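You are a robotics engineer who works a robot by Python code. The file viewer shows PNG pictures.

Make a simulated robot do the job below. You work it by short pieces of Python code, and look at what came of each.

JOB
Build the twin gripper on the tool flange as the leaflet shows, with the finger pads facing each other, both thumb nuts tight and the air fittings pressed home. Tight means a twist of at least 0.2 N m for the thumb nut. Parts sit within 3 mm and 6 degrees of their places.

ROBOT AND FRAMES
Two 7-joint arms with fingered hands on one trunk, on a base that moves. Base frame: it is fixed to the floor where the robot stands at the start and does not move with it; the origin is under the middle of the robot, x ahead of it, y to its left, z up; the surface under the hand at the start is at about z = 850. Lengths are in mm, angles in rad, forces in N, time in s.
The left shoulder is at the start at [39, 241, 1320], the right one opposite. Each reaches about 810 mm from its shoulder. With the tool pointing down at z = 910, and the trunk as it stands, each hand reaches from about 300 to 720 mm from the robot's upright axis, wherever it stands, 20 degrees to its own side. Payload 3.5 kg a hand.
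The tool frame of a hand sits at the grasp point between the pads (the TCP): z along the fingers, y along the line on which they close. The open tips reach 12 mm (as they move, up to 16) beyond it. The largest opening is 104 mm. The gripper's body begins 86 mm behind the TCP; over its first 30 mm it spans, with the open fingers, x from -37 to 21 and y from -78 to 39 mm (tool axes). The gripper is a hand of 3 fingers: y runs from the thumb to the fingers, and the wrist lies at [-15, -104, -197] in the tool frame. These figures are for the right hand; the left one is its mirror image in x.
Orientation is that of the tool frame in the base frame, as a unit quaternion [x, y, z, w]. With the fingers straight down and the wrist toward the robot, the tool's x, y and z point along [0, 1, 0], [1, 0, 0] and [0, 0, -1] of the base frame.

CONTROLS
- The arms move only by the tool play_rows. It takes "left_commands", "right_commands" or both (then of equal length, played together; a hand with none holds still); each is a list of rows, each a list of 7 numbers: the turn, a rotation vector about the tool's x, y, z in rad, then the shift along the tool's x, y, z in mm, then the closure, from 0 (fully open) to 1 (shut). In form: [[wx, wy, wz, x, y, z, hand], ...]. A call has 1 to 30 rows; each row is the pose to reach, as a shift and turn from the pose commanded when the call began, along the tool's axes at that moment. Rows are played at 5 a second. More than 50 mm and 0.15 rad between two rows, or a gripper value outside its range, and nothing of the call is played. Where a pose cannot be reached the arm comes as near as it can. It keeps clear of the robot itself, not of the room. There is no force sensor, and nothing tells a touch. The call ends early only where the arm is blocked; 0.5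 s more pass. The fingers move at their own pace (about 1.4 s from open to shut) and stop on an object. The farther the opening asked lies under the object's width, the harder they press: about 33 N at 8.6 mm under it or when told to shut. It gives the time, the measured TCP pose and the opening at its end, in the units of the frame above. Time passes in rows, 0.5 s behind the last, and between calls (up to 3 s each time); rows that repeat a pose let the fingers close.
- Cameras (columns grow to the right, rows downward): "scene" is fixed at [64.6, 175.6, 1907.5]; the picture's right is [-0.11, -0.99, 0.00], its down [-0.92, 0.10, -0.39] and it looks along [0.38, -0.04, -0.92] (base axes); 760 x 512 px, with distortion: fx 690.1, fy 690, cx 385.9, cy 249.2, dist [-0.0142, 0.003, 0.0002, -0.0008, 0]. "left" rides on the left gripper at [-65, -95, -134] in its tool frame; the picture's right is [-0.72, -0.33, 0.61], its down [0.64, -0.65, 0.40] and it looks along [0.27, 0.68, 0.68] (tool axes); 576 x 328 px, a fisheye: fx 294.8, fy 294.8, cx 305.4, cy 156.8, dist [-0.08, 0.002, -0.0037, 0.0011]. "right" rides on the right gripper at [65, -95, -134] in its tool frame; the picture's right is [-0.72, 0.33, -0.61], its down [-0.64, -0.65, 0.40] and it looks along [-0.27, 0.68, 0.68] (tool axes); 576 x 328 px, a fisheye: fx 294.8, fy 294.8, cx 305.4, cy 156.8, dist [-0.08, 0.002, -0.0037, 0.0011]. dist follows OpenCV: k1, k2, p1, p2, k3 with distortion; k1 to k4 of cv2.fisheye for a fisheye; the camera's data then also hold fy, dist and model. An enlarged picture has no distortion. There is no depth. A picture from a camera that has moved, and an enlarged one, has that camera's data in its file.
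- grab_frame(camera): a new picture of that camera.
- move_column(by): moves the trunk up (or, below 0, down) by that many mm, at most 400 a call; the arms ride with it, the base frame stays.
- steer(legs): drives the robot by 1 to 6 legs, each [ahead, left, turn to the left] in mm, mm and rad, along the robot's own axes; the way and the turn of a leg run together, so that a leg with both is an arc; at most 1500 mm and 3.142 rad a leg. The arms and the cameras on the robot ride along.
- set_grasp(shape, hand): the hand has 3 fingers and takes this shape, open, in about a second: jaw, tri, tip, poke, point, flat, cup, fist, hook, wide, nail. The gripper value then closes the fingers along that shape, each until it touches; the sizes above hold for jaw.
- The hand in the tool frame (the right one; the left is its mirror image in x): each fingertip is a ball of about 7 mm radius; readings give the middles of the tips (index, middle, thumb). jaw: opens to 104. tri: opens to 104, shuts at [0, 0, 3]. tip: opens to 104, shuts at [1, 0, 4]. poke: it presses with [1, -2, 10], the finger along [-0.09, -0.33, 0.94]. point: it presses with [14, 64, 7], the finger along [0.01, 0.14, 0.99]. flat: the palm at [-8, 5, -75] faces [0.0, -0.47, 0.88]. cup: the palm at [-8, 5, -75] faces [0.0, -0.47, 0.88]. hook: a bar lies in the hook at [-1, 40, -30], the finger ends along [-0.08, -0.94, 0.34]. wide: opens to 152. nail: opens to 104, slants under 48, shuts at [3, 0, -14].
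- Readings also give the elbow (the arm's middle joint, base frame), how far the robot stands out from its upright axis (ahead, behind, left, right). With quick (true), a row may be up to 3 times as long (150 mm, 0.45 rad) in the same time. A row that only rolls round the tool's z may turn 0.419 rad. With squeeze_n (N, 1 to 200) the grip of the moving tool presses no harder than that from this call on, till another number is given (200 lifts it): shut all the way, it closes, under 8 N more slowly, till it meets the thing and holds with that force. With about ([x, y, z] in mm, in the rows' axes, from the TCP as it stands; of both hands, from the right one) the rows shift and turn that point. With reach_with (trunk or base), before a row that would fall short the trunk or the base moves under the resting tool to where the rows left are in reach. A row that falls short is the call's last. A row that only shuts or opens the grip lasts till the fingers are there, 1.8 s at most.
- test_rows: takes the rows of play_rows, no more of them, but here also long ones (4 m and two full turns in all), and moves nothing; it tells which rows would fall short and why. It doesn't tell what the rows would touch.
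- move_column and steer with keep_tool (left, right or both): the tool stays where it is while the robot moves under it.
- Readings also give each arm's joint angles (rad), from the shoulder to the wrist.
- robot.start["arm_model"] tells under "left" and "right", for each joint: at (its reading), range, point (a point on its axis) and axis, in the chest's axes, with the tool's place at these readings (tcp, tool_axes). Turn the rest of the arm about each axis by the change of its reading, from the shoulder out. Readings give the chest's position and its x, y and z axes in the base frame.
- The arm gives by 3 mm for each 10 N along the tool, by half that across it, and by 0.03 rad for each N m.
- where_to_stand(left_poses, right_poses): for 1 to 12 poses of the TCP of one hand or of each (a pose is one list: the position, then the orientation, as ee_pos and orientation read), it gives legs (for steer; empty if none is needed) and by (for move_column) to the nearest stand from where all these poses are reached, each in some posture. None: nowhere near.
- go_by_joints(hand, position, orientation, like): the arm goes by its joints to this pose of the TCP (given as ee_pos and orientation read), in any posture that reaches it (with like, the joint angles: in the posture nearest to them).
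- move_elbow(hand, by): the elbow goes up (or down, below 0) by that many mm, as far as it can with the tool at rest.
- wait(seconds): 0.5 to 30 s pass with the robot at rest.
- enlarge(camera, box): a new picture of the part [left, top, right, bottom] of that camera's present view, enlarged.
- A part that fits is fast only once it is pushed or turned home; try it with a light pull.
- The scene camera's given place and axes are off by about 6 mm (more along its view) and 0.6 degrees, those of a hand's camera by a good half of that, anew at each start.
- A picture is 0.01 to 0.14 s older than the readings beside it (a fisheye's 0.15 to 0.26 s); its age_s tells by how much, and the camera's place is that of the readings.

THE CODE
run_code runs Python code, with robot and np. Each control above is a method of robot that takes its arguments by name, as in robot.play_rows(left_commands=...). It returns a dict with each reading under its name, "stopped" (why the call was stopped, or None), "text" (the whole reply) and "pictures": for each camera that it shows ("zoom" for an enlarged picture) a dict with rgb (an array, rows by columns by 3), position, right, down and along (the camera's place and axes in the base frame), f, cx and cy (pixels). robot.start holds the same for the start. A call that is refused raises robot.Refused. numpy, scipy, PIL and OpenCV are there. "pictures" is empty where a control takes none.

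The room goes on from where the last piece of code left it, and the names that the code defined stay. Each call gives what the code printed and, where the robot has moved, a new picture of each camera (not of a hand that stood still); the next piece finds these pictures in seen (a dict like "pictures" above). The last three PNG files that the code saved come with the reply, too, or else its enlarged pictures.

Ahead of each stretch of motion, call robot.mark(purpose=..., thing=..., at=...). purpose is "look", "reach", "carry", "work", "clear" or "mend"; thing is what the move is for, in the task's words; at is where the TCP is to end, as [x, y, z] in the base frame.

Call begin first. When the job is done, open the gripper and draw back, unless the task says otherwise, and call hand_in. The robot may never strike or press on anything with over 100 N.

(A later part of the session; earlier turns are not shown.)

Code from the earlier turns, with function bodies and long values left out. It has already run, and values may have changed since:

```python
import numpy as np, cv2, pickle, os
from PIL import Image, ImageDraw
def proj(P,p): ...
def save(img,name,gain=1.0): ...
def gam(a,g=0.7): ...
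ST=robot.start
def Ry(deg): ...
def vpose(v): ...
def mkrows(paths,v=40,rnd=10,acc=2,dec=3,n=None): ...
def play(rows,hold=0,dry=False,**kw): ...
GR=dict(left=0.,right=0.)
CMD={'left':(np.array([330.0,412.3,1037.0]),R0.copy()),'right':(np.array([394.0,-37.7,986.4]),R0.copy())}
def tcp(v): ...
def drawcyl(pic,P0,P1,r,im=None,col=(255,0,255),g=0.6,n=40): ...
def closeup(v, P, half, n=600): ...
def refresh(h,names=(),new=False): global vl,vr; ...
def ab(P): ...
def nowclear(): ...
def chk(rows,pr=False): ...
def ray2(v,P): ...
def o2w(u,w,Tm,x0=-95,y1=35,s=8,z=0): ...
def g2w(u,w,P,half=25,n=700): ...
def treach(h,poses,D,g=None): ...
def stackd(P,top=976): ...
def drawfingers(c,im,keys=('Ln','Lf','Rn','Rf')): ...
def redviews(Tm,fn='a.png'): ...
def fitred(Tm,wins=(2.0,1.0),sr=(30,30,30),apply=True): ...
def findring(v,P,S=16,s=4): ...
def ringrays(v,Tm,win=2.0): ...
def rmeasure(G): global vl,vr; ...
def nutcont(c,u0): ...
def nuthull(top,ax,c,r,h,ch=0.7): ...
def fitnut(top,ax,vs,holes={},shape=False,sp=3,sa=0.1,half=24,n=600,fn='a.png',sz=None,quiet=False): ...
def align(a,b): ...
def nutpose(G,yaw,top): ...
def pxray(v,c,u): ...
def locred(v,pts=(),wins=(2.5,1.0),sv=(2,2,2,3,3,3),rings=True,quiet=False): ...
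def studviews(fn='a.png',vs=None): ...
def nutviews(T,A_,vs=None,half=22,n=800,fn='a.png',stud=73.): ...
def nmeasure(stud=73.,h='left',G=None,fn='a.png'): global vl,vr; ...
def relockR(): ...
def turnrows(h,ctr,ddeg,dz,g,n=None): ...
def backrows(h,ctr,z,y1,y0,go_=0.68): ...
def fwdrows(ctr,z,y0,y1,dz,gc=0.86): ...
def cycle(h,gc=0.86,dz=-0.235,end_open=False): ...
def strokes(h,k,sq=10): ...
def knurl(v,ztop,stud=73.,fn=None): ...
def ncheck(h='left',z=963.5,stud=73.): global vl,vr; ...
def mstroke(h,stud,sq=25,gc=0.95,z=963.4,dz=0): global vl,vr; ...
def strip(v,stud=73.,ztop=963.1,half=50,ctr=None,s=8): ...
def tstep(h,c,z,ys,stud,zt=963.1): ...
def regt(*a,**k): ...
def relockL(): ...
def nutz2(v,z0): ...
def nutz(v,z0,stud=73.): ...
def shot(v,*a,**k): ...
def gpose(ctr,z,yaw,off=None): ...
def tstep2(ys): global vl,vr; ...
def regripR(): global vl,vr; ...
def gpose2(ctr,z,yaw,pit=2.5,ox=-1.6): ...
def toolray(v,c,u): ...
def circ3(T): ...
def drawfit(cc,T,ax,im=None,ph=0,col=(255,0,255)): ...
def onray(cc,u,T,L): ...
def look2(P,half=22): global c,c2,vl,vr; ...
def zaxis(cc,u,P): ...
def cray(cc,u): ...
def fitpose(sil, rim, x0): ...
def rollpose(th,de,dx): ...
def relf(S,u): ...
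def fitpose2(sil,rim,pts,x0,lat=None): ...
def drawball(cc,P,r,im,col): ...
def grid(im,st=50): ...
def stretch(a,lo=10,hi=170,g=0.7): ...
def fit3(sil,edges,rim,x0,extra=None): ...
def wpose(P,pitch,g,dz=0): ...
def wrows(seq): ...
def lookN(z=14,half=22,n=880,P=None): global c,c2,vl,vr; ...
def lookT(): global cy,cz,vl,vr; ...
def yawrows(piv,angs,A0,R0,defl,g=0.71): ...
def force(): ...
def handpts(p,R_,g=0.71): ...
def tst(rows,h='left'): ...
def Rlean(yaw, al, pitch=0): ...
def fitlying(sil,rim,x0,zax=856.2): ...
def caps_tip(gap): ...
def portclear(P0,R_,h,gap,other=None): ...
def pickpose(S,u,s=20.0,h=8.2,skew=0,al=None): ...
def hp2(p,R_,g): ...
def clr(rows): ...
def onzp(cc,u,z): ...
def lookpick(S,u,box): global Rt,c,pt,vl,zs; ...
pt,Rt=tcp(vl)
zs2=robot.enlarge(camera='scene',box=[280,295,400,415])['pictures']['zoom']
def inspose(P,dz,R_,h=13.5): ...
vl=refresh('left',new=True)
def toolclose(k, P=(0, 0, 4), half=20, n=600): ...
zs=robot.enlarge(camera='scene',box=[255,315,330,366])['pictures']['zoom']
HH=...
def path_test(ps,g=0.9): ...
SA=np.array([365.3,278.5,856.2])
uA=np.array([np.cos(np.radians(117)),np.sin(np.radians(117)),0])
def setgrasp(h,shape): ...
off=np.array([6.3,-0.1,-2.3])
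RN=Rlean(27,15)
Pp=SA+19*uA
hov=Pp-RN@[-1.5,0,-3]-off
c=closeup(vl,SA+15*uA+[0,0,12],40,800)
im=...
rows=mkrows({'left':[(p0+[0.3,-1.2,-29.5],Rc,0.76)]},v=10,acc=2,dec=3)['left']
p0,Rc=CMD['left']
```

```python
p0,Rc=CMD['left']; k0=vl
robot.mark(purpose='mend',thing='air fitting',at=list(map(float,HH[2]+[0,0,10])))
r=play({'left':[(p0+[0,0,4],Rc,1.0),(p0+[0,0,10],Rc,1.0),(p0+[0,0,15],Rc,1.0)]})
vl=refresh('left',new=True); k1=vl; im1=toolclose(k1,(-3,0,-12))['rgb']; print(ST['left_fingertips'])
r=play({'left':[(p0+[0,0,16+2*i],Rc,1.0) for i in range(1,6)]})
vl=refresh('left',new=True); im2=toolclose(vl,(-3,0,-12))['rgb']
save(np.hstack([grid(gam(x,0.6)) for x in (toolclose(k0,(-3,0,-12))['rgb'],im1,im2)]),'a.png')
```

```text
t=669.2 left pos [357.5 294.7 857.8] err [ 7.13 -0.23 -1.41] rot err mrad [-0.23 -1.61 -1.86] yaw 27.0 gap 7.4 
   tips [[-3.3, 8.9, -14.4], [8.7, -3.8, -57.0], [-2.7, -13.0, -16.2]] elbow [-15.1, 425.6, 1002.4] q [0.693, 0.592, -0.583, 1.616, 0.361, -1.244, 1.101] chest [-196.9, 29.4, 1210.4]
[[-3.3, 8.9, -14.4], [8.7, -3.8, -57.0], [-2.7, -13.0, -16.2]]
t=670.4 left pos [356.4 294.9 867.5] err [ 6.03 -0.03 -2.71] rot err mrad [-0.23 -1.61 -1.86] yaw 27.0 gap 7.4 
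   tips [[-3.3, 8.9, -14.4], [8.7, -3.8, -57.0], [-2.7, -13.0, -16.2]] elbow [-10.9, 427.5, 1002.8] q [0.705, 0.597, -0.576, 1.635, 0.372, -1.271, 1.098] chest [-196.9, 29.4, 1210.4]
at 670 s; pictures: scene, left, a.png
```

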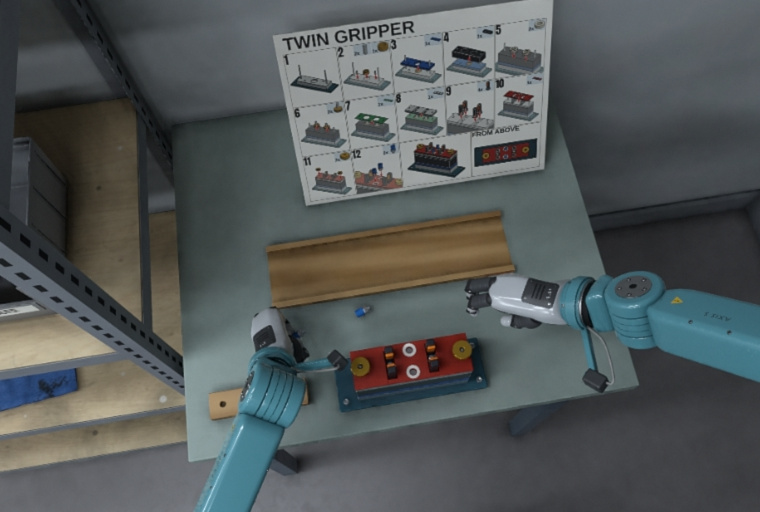

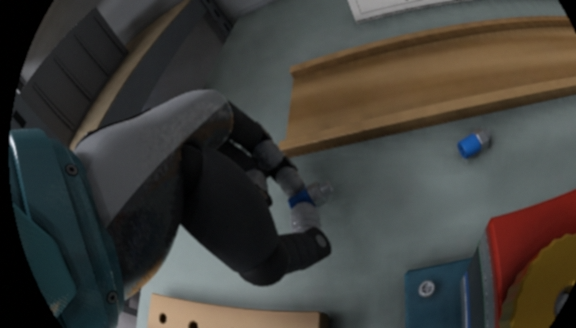

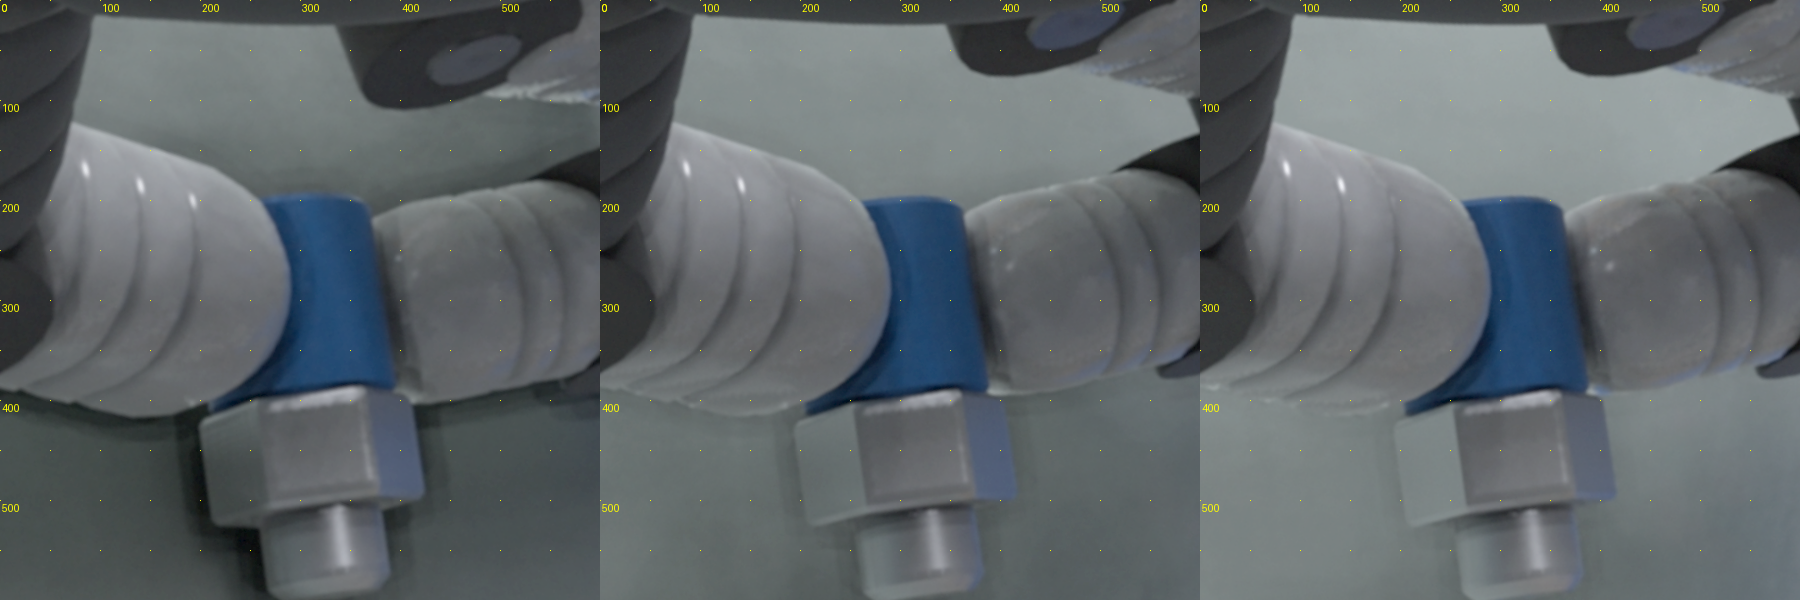

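```python
St=np.array([-21.2,-2,-7.8]); ut=np.array([0.966,0,-0.259])
def hpn(p,R_):
    C=[((-3,9,-14.4),(-3,22,-21),8),((-3,22,-21),(-1,42,-38),10),((-1,42,-38),(0,35,-80),12),((-3,-13,-16),(-3,-33,-23),10),((-3,-33,-23),(-2,-48,-55),13),((-2,-48,-55),(0,-55,-95),22),((9,-4,-57),(9,12,-40),9),(tuple(St),tuple(St+22*ut),4)]
    P=[];Rr=[]
    for a,b,r_ in C:
        for t in np.linspace(0,1,6): P.append(np.array(a)+(np.array(b)-a)*t); Rr.append(r_)
    for x in (-11,27):
        for y in (-68,-20,29):
            for z in (-96,-116): P.append((x,y,z)); Rr.append(12)
    P+=[(-65,-95,-134),(-62,-100,-165),(-30,-104,-185),(15,-104,-197),(10,-70,-155)]; Rr+=[30,22,22,55,42]
    return p+off+np.array(P,float)@R_.T,np.array(Rr,float)
def clrn(rows):
    o=[]
    for p,R_,g_ in rows:
        W,Rr=hpn(p,R_); Q=np.array([ab(x) for x in W])
        def bx(d): return (np.linalg.norm(np.maximum(d,0),axis=1)+np.minimum(d.max(1),0)-Rr).min()
        ds=min(bx(np.c_[np.abs(Q[:,0])-85,np.abs(Q[:,1])-28,Q[:,2]-949]),bx(np.c_[np.abs(Q[:,0])-36,np.abs(Q[:,1])-20,Q[:,2]-976]),bx(np.c_[np.abs(np.abs(Q[:,0])-73)-13.5,np.abs(Q[:,1])-13.5,Q[:,2]-964]))
        dt=bx(np.c_[200-W[:,0],W[:,2]-850]); dh=bx(np.c_[np.abs(W[:,0]-270)-24,np.abs(W[:,1]-357)-78,W[:,2]-863.5])
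        o.append((round(ds),round(dt),round(dh)))
    return o
RH=Rlean(-50,-75); print(RH@ut)
def holdpose(H,dz,R_): return H+[0,0,dz]-R_@St-off
p0,Rc=CMD['left']; pH=holdpose(HH[2],16,RH); print(pH)
wps=[(p0+[-4,4,22],Rc,1.0),(np.array([312,332,925.]),Rlean(-8,-22),1.0),(pH+[6,2,26],Rlean(-44,-66),1.0),(pH,RH,1.0)]
rows=mkrows({'left':wps},v=22,rnd=12,acc=3,dec=3)['left']; print(len(rows),chk(rows)); print(clrn(rows)); print(tst(rows))
zs=robot.enlarge(camera='scene',box=[235,370,310,421])['pictures']['zoom']; save(grid(gam(zs['rgb'])),'z.png')
```

```text
[-0. -0.  1.]
[275.96 345.94 900.26]
33 (33, np.float64(325.0), np.float64(431.0), np.float64(170.0), np.float64(197.0))
[(27, 27, 31), (35, 36, 36), (44, 46, 43), (44, 50, 45), (44, 52, 46), (43, 54, 47), (42, 56, 48), (42, 58, 50), (42, 59, 52), (43, 61, 54), (44, 62, 56), (46, 63, 58), (48, 65, 58), (52, 66, 57), (55, 67, 57), (57, 67, 56), (59, 66, 54), (61, 65, 52), (60, 63, 50), (53, 62, 49), (47, 61, 48), (43, 60, 47), (38, 59, 45), (35, 58, 44), (32, 57, 43), (30, 56, 43), (31, 55, 42), (35, 54, 41), (35, 51, 37), (39, 41, 28), (43, 33, 19), (45, 27, 14), (46, 26, 12)]
Traceback (most recent call last):
  File "code388", line 25, in <module>
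    rows=mkrows({'left':wps},v=22,rnd=12,acc=3,dec=3)['left']; print(len(rows),chk(rows)); print(clrn(rows)); print(tst(rows))
                                                                                                                    ~~~^^^^^^
  File "code361", line 12, in tst
    return robot.test_rows(**{h+'_commands':[row(h,p,R_,g_) for p,R_,g_ in rows]})['text']
           ~~~~~~~~~~~~~~~^^^^^^^^^^^^^^^^^^^^^^^^^^^^^^^^^^^^^^^^^^^^^^^^^^^^^^^^
Refused: the rows must be a list of 1 to 30 entries
at 670 s; pictures: none, as the robot has not moved
```

```python
t=tst(rows[1::2]+[rows[-1]]); print(t[:200])
if t.startswith('every'):
    r=play({'left':rows})
    vl=refresh('left',new=True); vr=refresh('right'); locred(vr,wins=(4,2,1.0)); pt,Rt=tcp(vl); S=pt+Rt@St; u=Rt@ut; print(S-HH[2],u)
    c=closeup(vl,HH[2]+[0,0,18],30,800); c2=closeup(vr,HH[2]+[0,0,18],30,800)
    save(np.hstack([grid(drawfit(x,S+25.5*u,-u)) for x in (c,c2)]),'a.png')
    zs=robot.enlarge(camera='scene',box=[232,370,307,421])['pictures']['zoom']; save(grid(gam(zs['rgb'])),'z.png')
```

```text
every row is in reach
left fingertips at the last pose, as now bent (base frame): [[277.0, 330.0, 899.0], [239.0, 315.0, 921.0], [262.0, 345.0, 899.0]]
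t=677.7 left pos [283.4 347.4 897.9] err [ 7.44  1.46 -2.36] rot err mrad [ 0.58  2.22 -3.03] yaw -50.0 gap 7.3 
   tips [[-3.3, 8.9, -14.4], [8.7, -3.8, -57.0], [-2.7, -13.0, -16.2]] elbow [-84.7, 518.8, 1059.6] q [0.616, 1.052, -1.204, 2.053, -0.656, -1.011, 0.367] chest [-197.1, 29.5, 1210.7]
R397 e [-0.18  0.35  0.29 -1.89 -1.03 -0.79] tcp-cmd [ 4.02 -0.25  0.11] rings [0.54, 0.81] long1:24:-0.07 short1:16:-0.05 long-1:39:-0.05 short-1:12:0.10 pts [0.12]
[-0.31 -0.32 15.17] [ 0. -0.  1.]
at 678 s; pictures: scene, left, a.png, z.png
```

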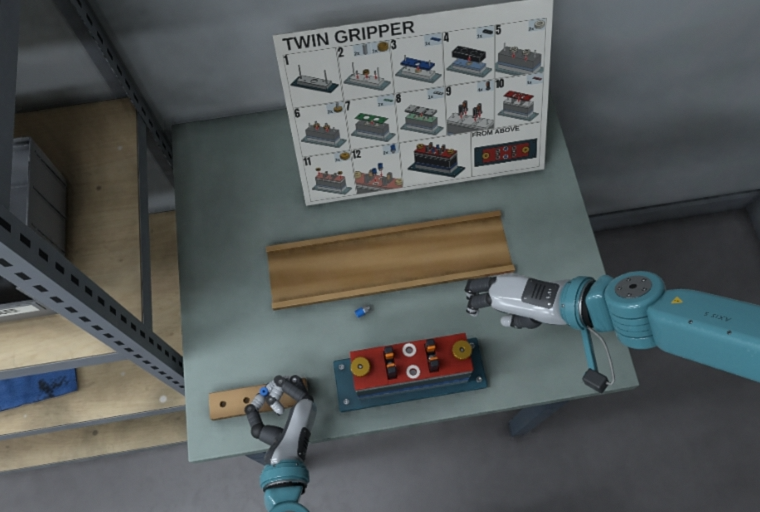

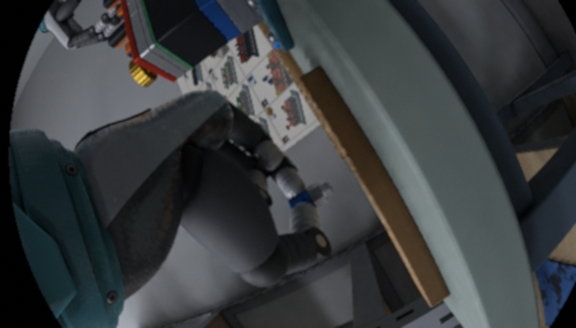

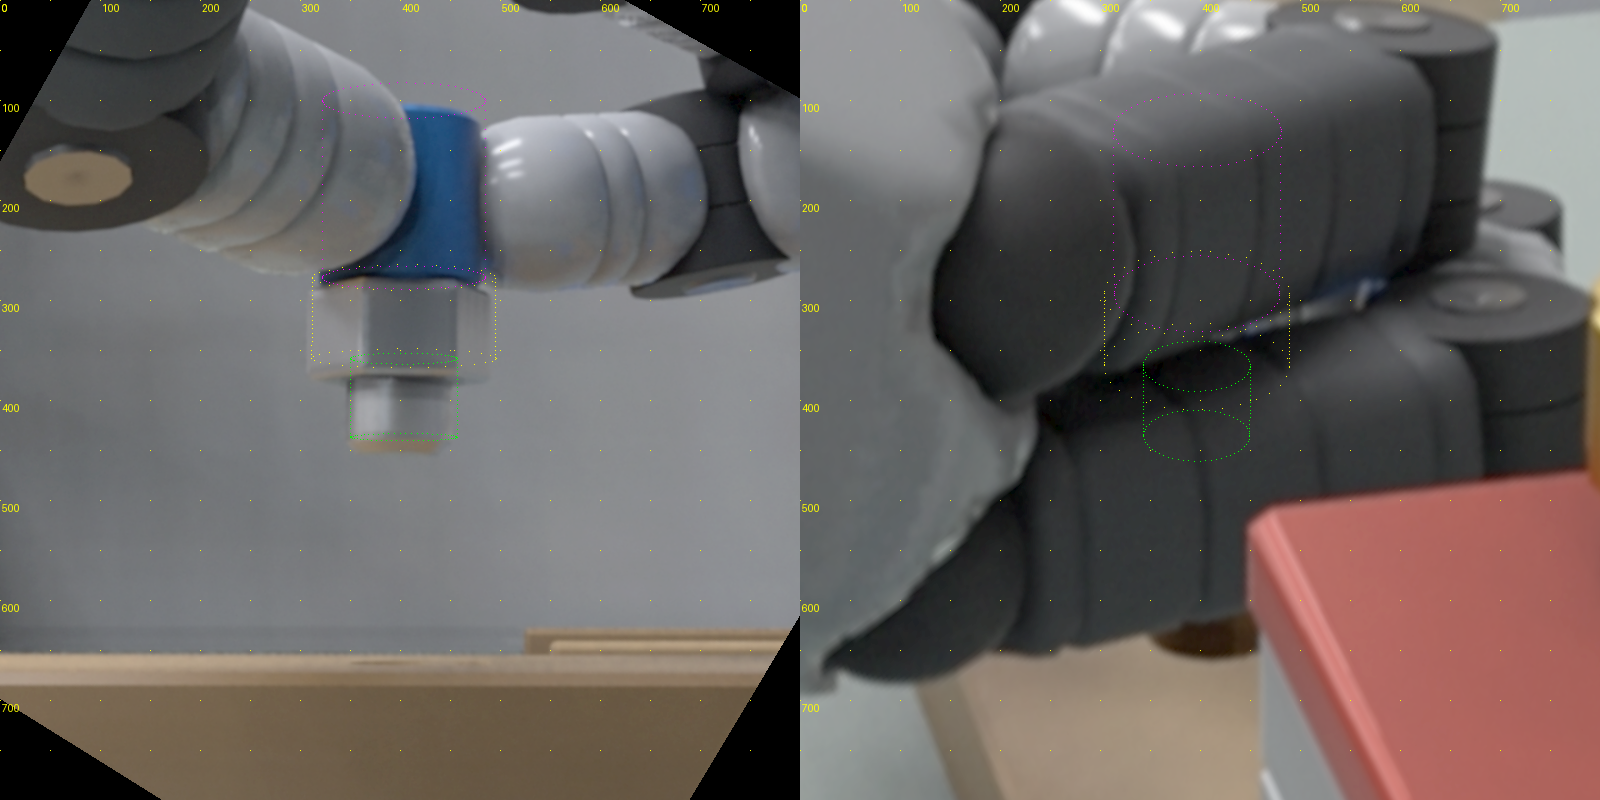

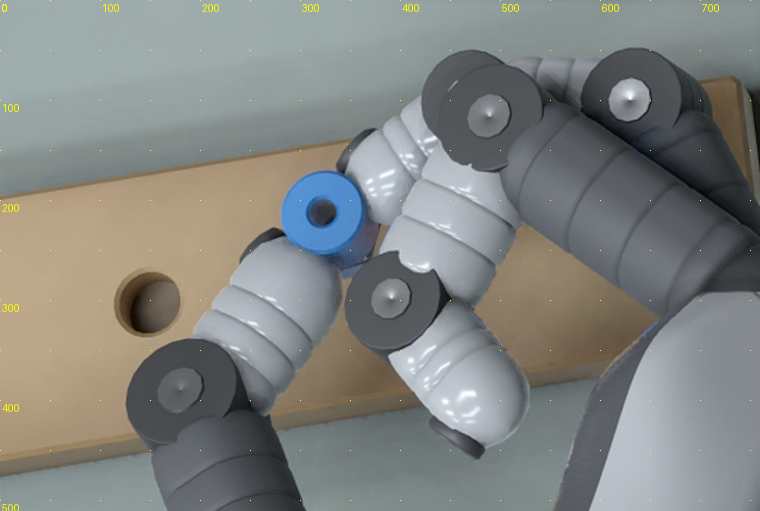

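```python
h3=onzp(zs,(149,304),863.5); tp_=onzp(zs,(323.5,211.5),904.5); print(h3,tp_)
# holder's axis from its far edge
e0=onzp(zs,(0,197),863.5); e1=onzp(zs,(735,78),863.5); dv=(e0-e1)/np.linalg.norm(e0-e1); print(dv)
h2=h3-36*dv; print('top - hole2',tp_-h2)
im=drawfit(zs,tp_,[0,0,-1]); im=drawcyl(zs,h2,h2+[0,0,.01],5.2,im=im,col=(0,0,255)); im=drawcyl(zs,h3,h3+[0,0,.01],5.2,im=im,col=(0,0,255))
save(np.array(Image.fromarray(im[130:340,90:450]).resize((1080,630),Image.LANCZOS)),'z.png')
cc=closeup(vl,HH[2]+[0,0,-1],12,700); save(grid(stretch(cc['rgb'],40,160,1.0)),'a.png'); print(vpose(vl)[0]-HH[2])
```

```text
[275.63 363.97 863.5 ] [278.02 331.03 904.5 ]
[-0.06  1.    0.  ]
top - hole2 [ 0.35  3.01 41.  ]
[-166.22  -11.43    4.11]
at 678 s; pictures: z.png, a.png
```

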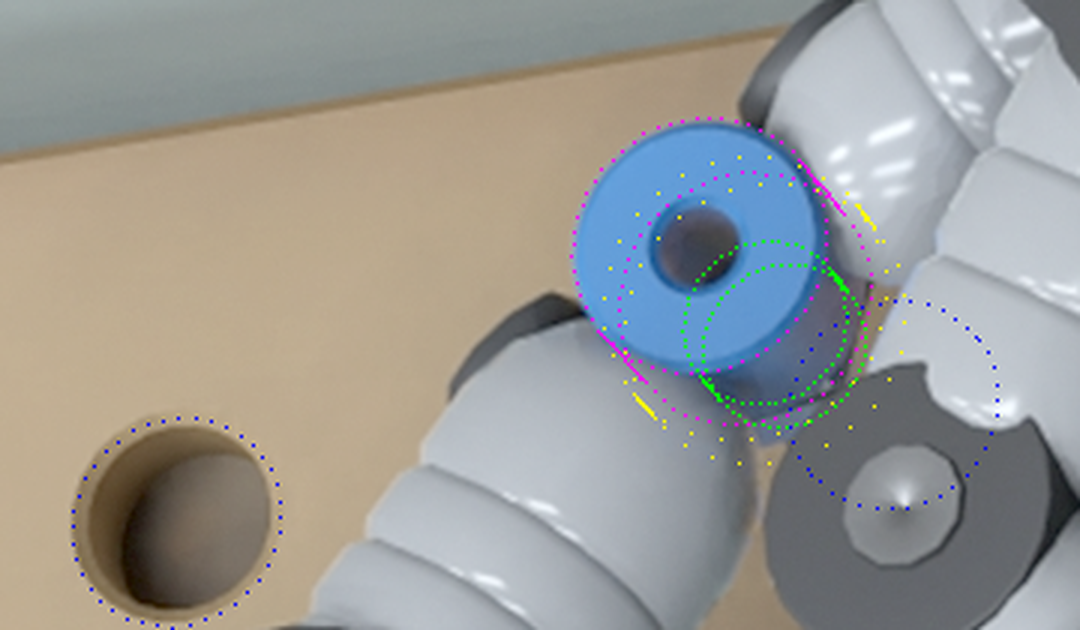

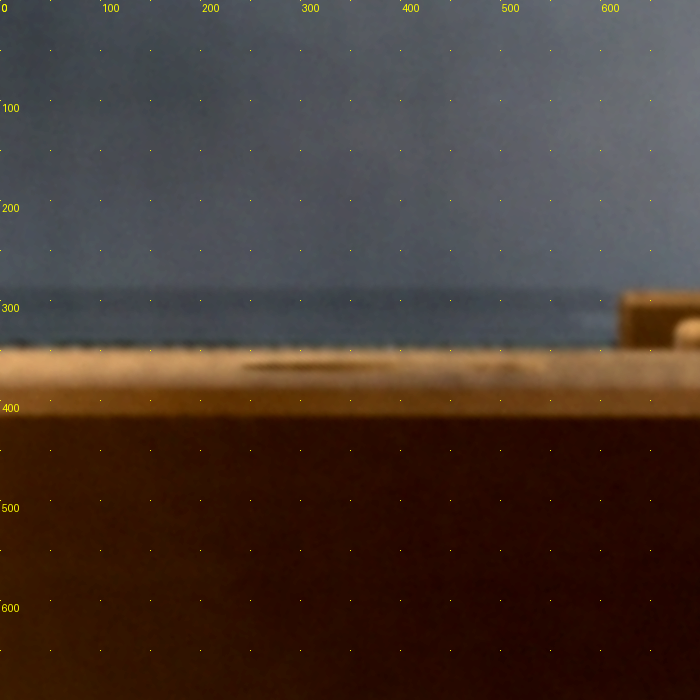

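```python
p0,Rc=CMD['left']
r=play({'left':[(p0+[-0.2,-1.0,-4],Rc,1.0),(p0+[-0.3,-1.7,-9],Rc,1.0),(p0+[-0.3,-1.7,-13],Rc,1.0)]})
def lookH(H,box):
    global vl,c,zs
    vl=refresh('left',new=True); c=closeup(vl,H+[0,0,11],20,800); print(vpose(vl)[0]-H)
    zs=robot.enlarge(camera='scene',box=box)['pictures']['zoom']
    save(grid(stretch(c['rgb'],5,190)),'a.png'); save(grid(gam(zs['rgb'])),'z.png')
lookH(HH[2],[232,370,307,421])
```

```text
t=678.8 left pos [282.1 344.6 884.7] err [ 6.44  0.36 -2.56] rot err mrad [-1.46  3.17 -3.76] yaw -50.0 gap 7.3 
   tips [[-3.3, 8.9, -14.4], [8.7, -3.8, -57.0], [-2.7, -13.0, -16.2]] elbow [-82.6, 516.1, 1052.2] q [0.597, 1.025, -1.21, 2.014, -0.693, -1.005, 0.389] chest [-197.0, 29.5, 1210.7]
[-166.72  -13.13   -8.79]
at 679 s; pictures: scene, left, a.png, z.png
```

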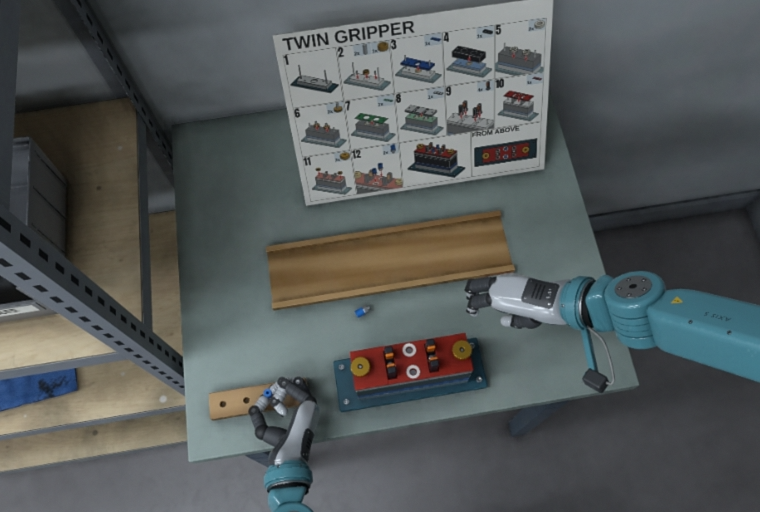

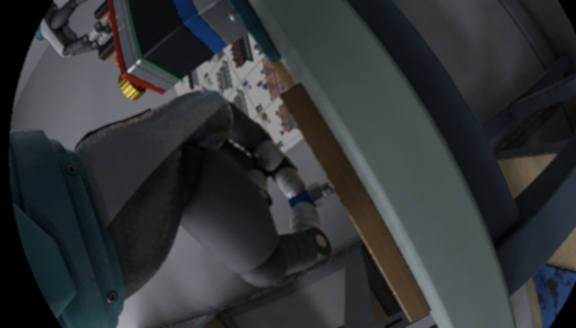

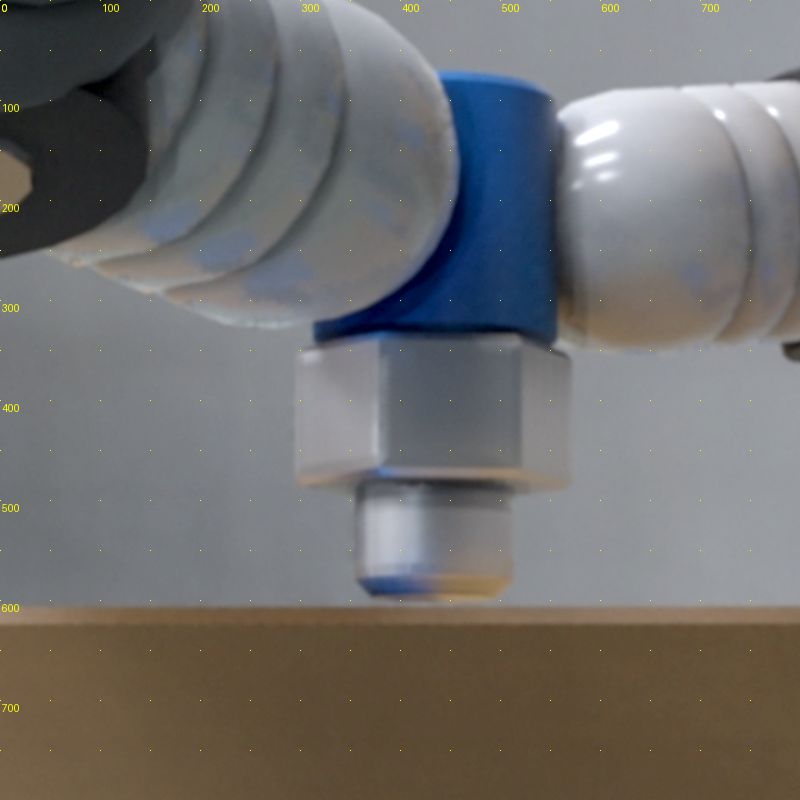

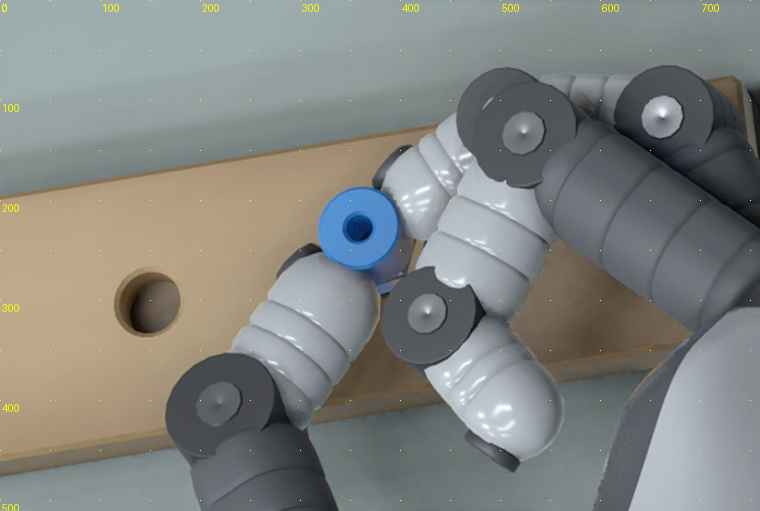

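```python
tp2=onzp(zs,(359,227.5),891.2); print(tp2-h2, tp2-tp_)
```

```text
[ 0.28 -0.03 27.7 ] [ -0.07  -3.03 -13.3 ]
at 679 s; pictures: none, as the robot has not moved
```

```python
im=Image.fromarray(gam(zs2['rgb'])[390:460,50:220]).resize((1020,420),Image.LANCZOS); save(grid(np.array(im)),'z.png')
a=onzp(zs2,(81.5,431.5),863.5); b=onzp(zs2,(181.3,414.8),863.5); print(a,b,np.linalg.norm(a-b),h3-a,h2)
```

```text
[277.93 328.59 863.5 ] [280.1  293.17 863.5 ] 35.48948821513869 [-2.31 35.38  0.  ] [277.67 328.03 863.5 ]
at 679 s; pictures: z.png
```

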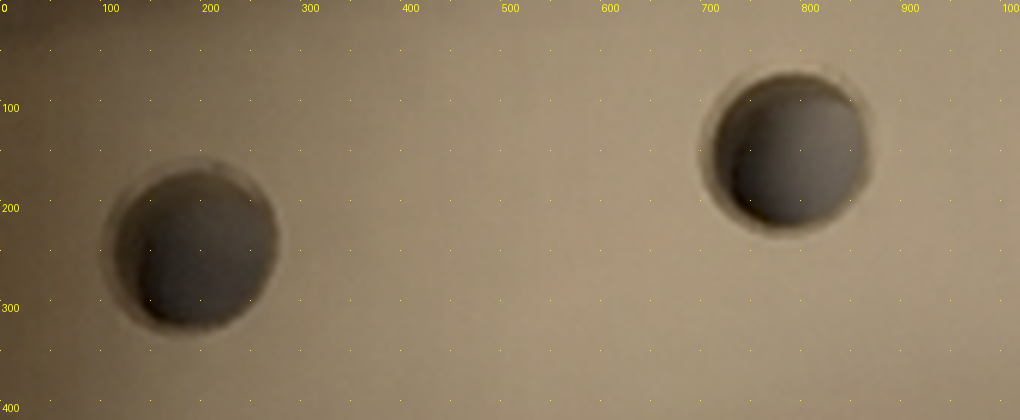

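```python
p0,Rc=CMD['left']
r=play({'left':[(p0+[0,0.5,-1.0],Rc,1.0),(p0+[0,0.6,-3.2],Rc,1.0),(p0+[0,0.6,-5.7],Rc,1.0),(p0+[0,0.6,-7.8],Rc,1.0)]})
lookH(HH[2],[232,370,307,421])
```

```text
t=679.9 left pos [281.5 344.4 877.9] err [ 5.84 -0.44 -1.56] rot err mrad [ 0.03  3.72 -2.61] yaw -50.0 gap 6.9 
   tips [[-3.3, 8.9, -14.4], [8.5, -2.8, -56.8], [-2.2, -12.6, -15.2]] elbow [-83.3, 511.2, 1048.4] q [0.586, 1.014, -1.211, 1.993, -0.717, -1.0, 0.405] chest [-197.0, 29.4, 1210.7]
[-167.82  -12.84  -16.  ]
at 680 s; pictures: scene, left, a.png, z.png
```

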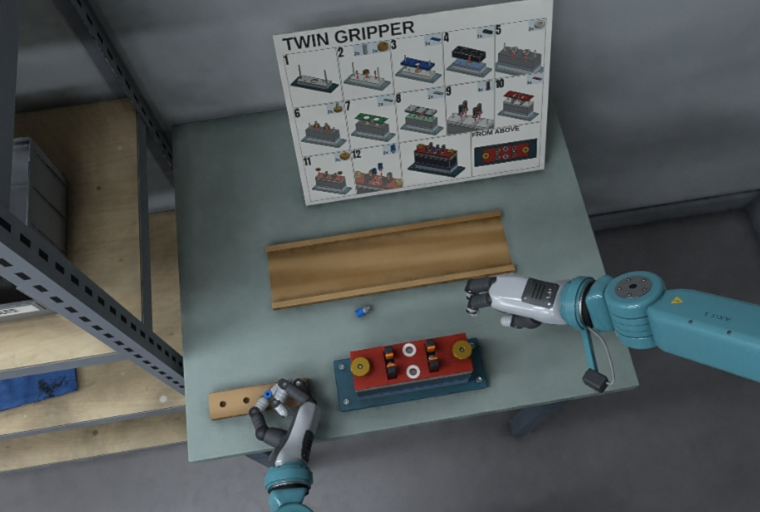

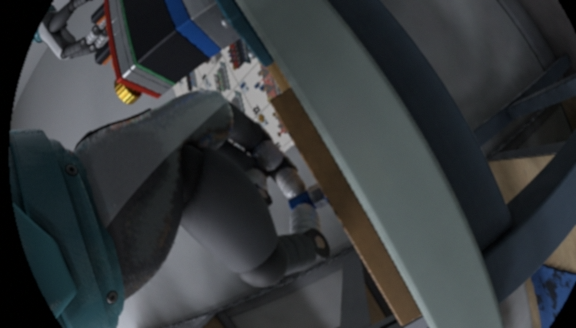

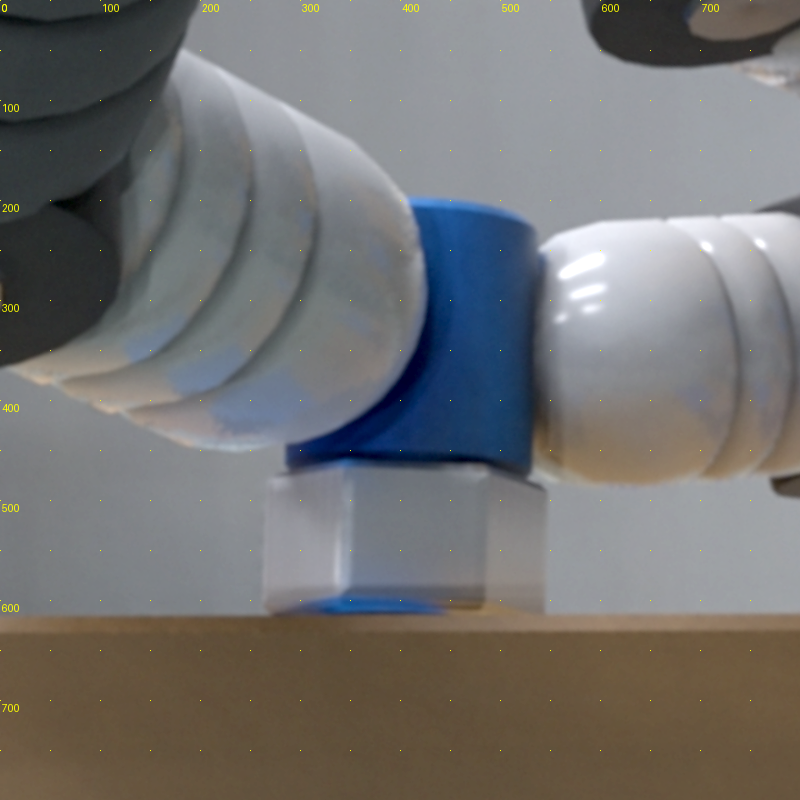

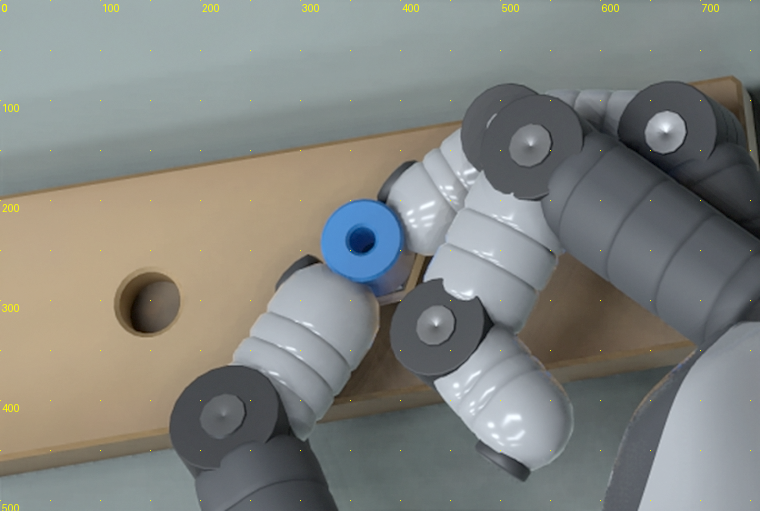

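```python
p0,Rc=CMD['left']
robot.mark(purpose='clear',thing='air fitting',at=list(map(float,p0+off+[0,0,28])))
r=play({'left':[(p0+[0,0,-1.2],Rc,1.0),(p0+[0,0,-1.2],Rc,0.76),(p0+[0,0,3],Rc,0.76),(p0+[0,0,13],Rc,0.76),(p0+[1,0,26],Rc,0.76)]})
lookH(HH[2],[232,370,307,421])
# the other fitting, from the scene camera, tied to the first one's last place
zb=robot.enlarge(camera='scene',box=[326,287,401,338])['pictures']['zoom']; save(grid(gam(zb['rgb'])),'b.png')
```

```text
t=682.2 left pos [281.4 345.6 903.4] err [ 4.74  0.76 -2.06] rot err mrad [-1.46  3.17 -3.76] yaw -50.0 gap 24.9 
   tips [[-2.5, 19.5, -13.7], [9.3, -3.9, -46.6], [-2.3, -21.5, -15.3]] elbow [-84.7, 517.2, 1062.5] q [0.613, 1.054, -1.187, 2.072, -0.635, -1.016, 0.342] chest [-197.0, 29.4, 1210.7]
[-166.62  -12.03    9.91]
at 682 s; pictures: scene, left, a.png, z.png, b.png
```

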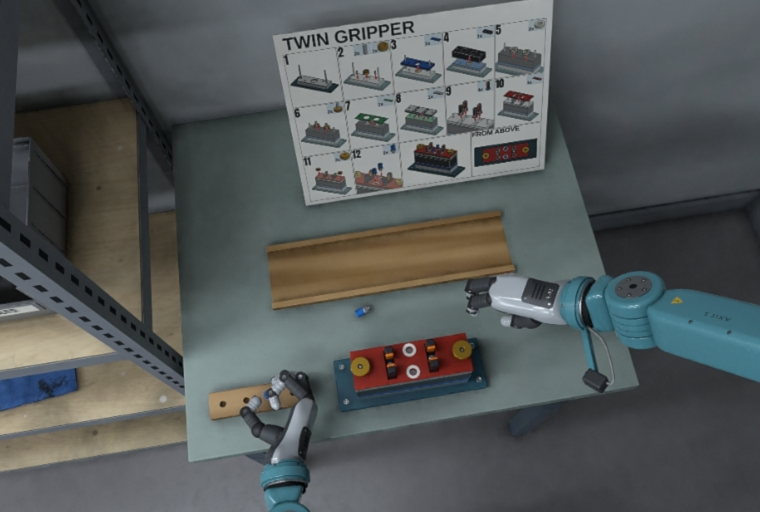

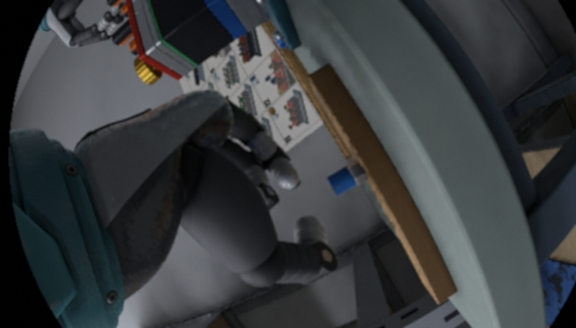

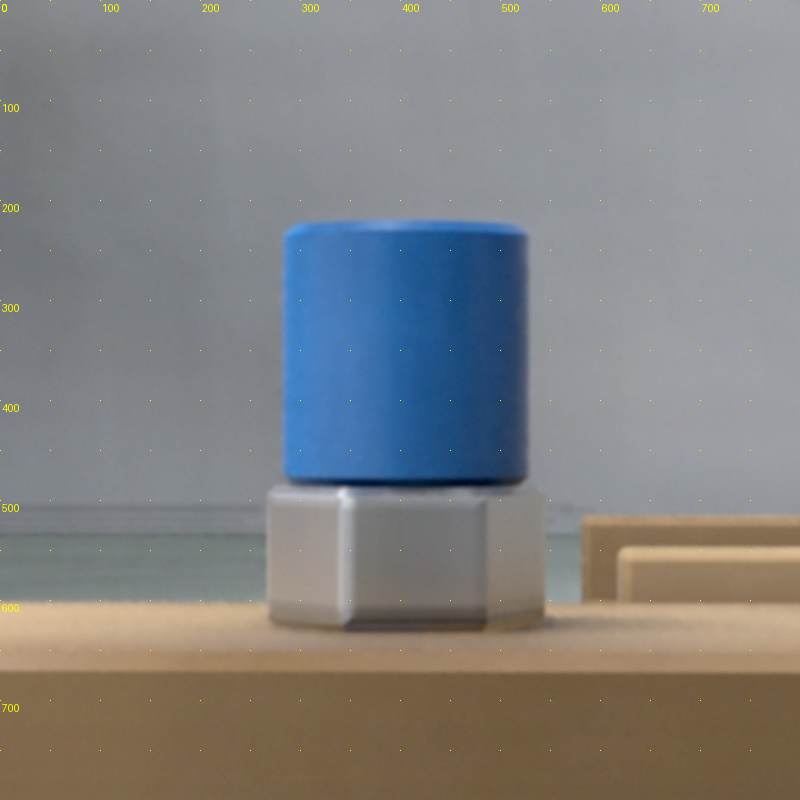

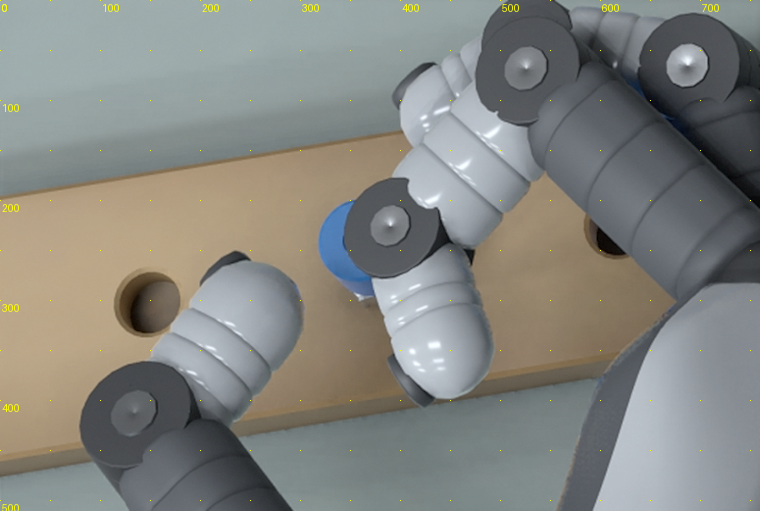

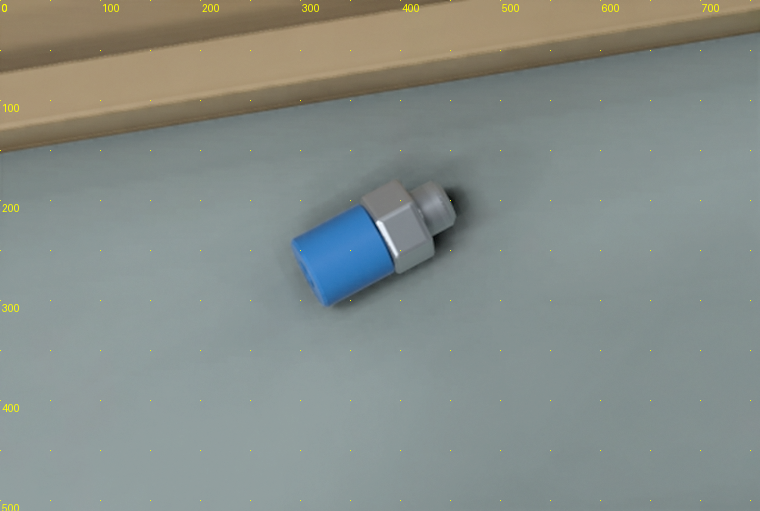

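```python
SB=np.array([396.8,172.6,856.2]); uB=np.array([np.cos(np.radians(112)),np.sin(np.radians(112)),0])
RB=Rlean(29,18); off=np.array([6.3,-0.2,-2.0])
PB=SB+17*uB-2.5*RB[:,1]; PB[2]=859.7; pB=PB-RB@[-0.3,0,3.1]-off; print(pB)
p0,Rc=CMD['left']
wps=[(p0+[10,-2,22],Rlean(-42,-62),0.3),(np.array([318,322,940.]),Rlean(-5,-18),0.6),(pB+[-6,25,70],Rlean(25,14),0.78),(pB+[0,0,42],RB,0.78),(pB+[0,0,20],RB,0.78)]
GR['left']=0.0
rows=mkrows({'left':wps},v=28,rnd=12,acc=3,dec=3)['left']; GR['left']=0.76
print(len(rows),chk(rows)); print(clrn(rows)); print(clrn([(pB,RB,0.8)]),clr([(pB,RB,0.8)])); t=tst(rows[1::2]+[rows[-1]]); print(t[:100])
```

```text
[381.34 188.44 864.56]
27 (27, np.float64(326.0), np.float64(457.0), np.float64(187.0), np.float64(178.0))
[(43, 32, 19), (39, 37, 23), (33, 44, 31), (31, 53, 39), (28, 58, 44), (28, 60, 47), (33, 63, 49), (39, 65, 52), (45, 68, 54), (52, 71, 57), (60, 73, 61), (64, 76, 64), (62, 79, 68), (62, 82, 71), (63, 84, 75), (62, 86, 79), (56, 86, 82), (45, 87, 83), (34, 88, 85), (25, 89, 90), (20, 90, 98), (20, 89, 106), (22, 88, 116), (15, 75, 120), (8, 56, 118), (0, 43, 112), (-2, 39, 110)]
[(-15, 19, 97)] [(0, 2, 102)]
every row is in reach
left fingertips at the last pose, as now bent (base frame): [[404.0, 200.0, 89
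at 682 s; pictures: scene
```

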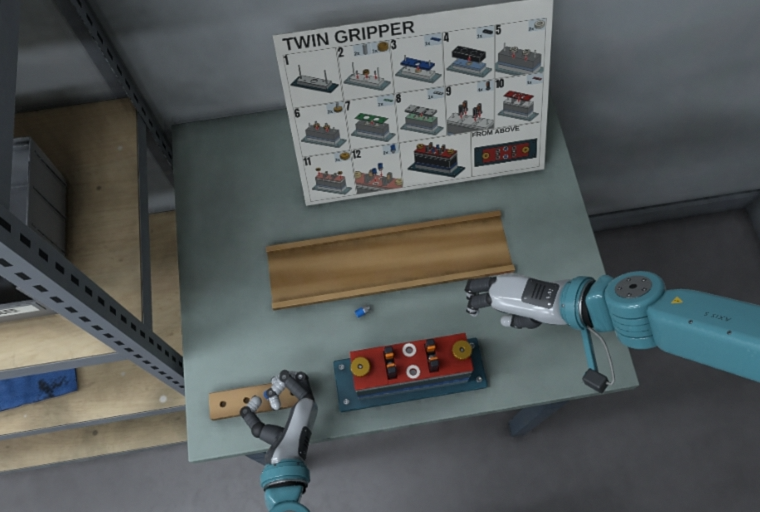

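```python
zh=robot.enlarge(camera='scene',box=[180,360,400,512])['pictures']['zoom']
pt,Rt=tcp(vl); SC=np.array([6.9,-10.4,0])
im=Image.fromarray(gam(zh['rgb'])); d=ImageDraw.Draw(im)
for y in range(-140,61,20):
    for z in range(0,-241,-20):
        u_=proj(np.array([pt+SC+Rt@[5,y,z]]),zh)[0]; d.ellipse([u_[0]-1.5,u_[1]-1.5,u_[0]+1.5,u_[1]+1.5],fill=(255,0,0) if (y%100==0 or z%100==0) else (255,255,0))
save(np.array(im),'z.png')
W,Rr=hpn(pB,RB); Q=np.array([ab(x) for x in W])
for nm,d_ in (('body',np.c_[np.abs(Q[:,0])-85,np.abs(Q[:,1])-28,Q[:,2]-949]),('posts',np.c_[np.abs(Q[:,0])-36,np.abs(Q[:,1])-20,Q[:,2]-976]),('nut',np.c_[np.abs(np.abs(Q[:,0])-73)-13.5,np.abs(Q[:,1])-13.5,Q[:,2]-964])):
    e=np.linalg.norm(np.maximum(d_,0),axis=1)-Rr
    for i in np.argsort(e)[:3]: print(nm,round(e[i]),(RB.T@(W[i]-pB-off)).round(),Rr[i],W[i].round())
```

```text
body -12 [ 27. -68. -96.] 12.0 [301. 204. 946.]
body -3 [ -0. -55. -95.] 22.0 [325. 187. 953.]
body -1 [ -0. -54. -87.] 22.0 [328. 185. 945.]
posts 6 [ -65.  -95. -134.] 30.0 [ 314.  124. 1010.]
posts 11 [-11. -68. -96.] 12.0 [319. 172. 957.]
posts 12 [ -11.  -68. -116.] 12.0 [316. 177. 976.]
nut -5 [  27.  -68. -116.] 12.0 [298. 209. 965.]
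nut -2 [ 27. -68. -96.] 12.0 [301. 204. 946.]
nut 1 [  10.  -70. -155.] 42.0 [ 299.  205. 1007.]
at 682 s; pictures: z.png
```

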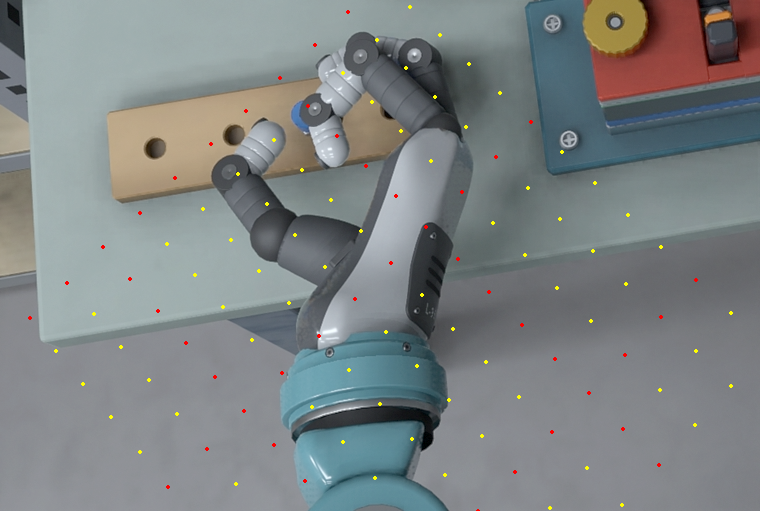

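```python
def hpn(p,R_):
    C=[((-3,9,-14.4),(-3,22,-21),8),((-3,22,-21),(-1,42,-38),10),((-1,42,-38),(0,35,-80),12),((-3,-13,-16),(-3,-33,-23),10),((-3,-33,-23),(-2,-46,-55),12),((-2,-46,-55),(0,-25,-85),16),((9,-4,-57),(9,12,-40),9),(tuple(St),tuple(St+22*ut),4),((8,10,-80),(10,-40,-110),27)]
    P=[];Rr=[]
    for a,b,r_ in C:
        for t in np.linspace(0,1,6): P.append(np.array(a)+(np.array(b)-a)*t); Rr.append(r_)
    ax=np.array([0,-0.6,-0.8]); e2=np.array([0,-0.8,0.6])
    for s_,r_ in ((-10,28),(0,35),(15,36),(30,36),(45,33),(65,30)):
        for t in np.linspace(0,2*np.pi,24,endpoint=False): P.append(np.array([11,-47,-118])+s_*ax+r_*(np.cos(t)*e2+np.sin(t)*np.array([1,0,0]))); Rr.append(0)
    P+=[(-65,-95,-134),(-62,-100,-165),(-30,-90,-160),(15,-104,-197)]; Rr+=[25,15,15,50]
    return p+off+np.array(P,float)@R_.T,np.array(Rr,float)
for ya,al,pi in ((29,18,0),(29,8,0),(36,12,0),(36,5,0),(42,12,0),(29,12,-5),(36,12,-5),(36,20,-5)):
    R_=Rlean(ya,al,pi); P=SB+17*uB-2.5*R_[:,1]; P[2]=859.7; p=P-R_@[-0.3,0,3.1]-off
    print(ya,al,pi,[clrn([(p+[dx,dy,dz],R_,0.8)])[0][0] for dx,dy,dz in ((0,0,0),(0,20,4),(0,40,4),(-3,60,4),(-15,80,4),(-30,95,4))])
```

```text
29 18 0 [-5, 2, 13, 22, 26, 26]
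29 8 0 [6, 10, 13, 15, 16, 20]
36 12 0 [2, 6, 8, 17, 21, 23]
36 5 0 [4, 13, 14, 17, 16, 16]
42 12 0 [1, 6, 6, 12, 22, 25]
29 12 -5 [12, 16, 23, 31, 35, 31]
36 12 -5 [11, 15, 19, 29, 35, 34]
36 20 -5 [0, 6, 17, 30, 38, 36]
at 682 s; pictures: none, as the robot has not moved
```

```python
RB=Rlean(29,8,-4.5); PB=SB+17*uB-2.5*Ry(29)[:,1]; PB[2]=860.4; pB=PB-RB@[-0.3,0,3.1]-off
print([clrn([(pB+[dx,dy,dz],RB,0.8)])[0][0] for dx,dy,dz in ((0,0,0),(0,20,4),(0,40,4),(-3,60,4),(-15,80,4),(-30,95,4))])
robot.mark(purpose='mend',thing='air fitting',at=list(map(float,pB+off)))
setgrasp('left','tip')
p0,Rc=CMD['left']
wps=[(p0+[10,-2,24],Rlean(-42,-62),0.3),(np.array([318,322,942.]),Rlean(-5,-18),0.6),(pB+[-6,25,70],Rlean(25,6,-3),0.78),(pB+[0,0,42],RB,0.78),(pB+[0,0,20],RB,0.78)]
rows=mkrows({'left':wps},v=28,rnd=12,acc=3,dec=3)['left']
o=clrn(rows); print(len(rows),chk(rows),np.min(o,0)); t=tst(rows[1::2]+[rows[-1]]); print(t[:100])
if t.startswith('every') and np.min(o)>10:
    r=play({'left':rows}); lookpick(SB,uB,[326,287,401,338])
```

```text
[15, 20, 23, 28, 29, 29]
None [[-0.1, 54.5, 3.8], [9.3, -3.9, -46.6], [-1.1, -59.1, 1.9]] 95.5
26 (26, np.float64(325.0), np.float64(484.0), np.float64(186.0), np.float64(171.0)) [25 33 19]
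every row is in reach
left fingertips at the last pose, as now bent (base frame): [[436.0, 214.0, 87
t=688.8 left pos [388.1 185.5 883.4] err [ 6.3  -2.6  -2.02] rot err mrad [ 0.33 -0.11 -3.77] yaw 29.0 gap 20.9 
   tips [[0.1, 18.1, 4.3], [9.7, -3.2, -47.2], [-0.1, -18.4, 3.3]] elbow [60.9, 328.7, 1028.6] q [0.96, 0.258, -0.723, 1.349, 0.244, -1.497, 1.136] chest [-197.0, 29.4, 1210.7]
[386.19 187.95 884.89] [ 4.39 -0.15 -0.53]
at 689 s; pictures: scene, left, a.png, z.png
```

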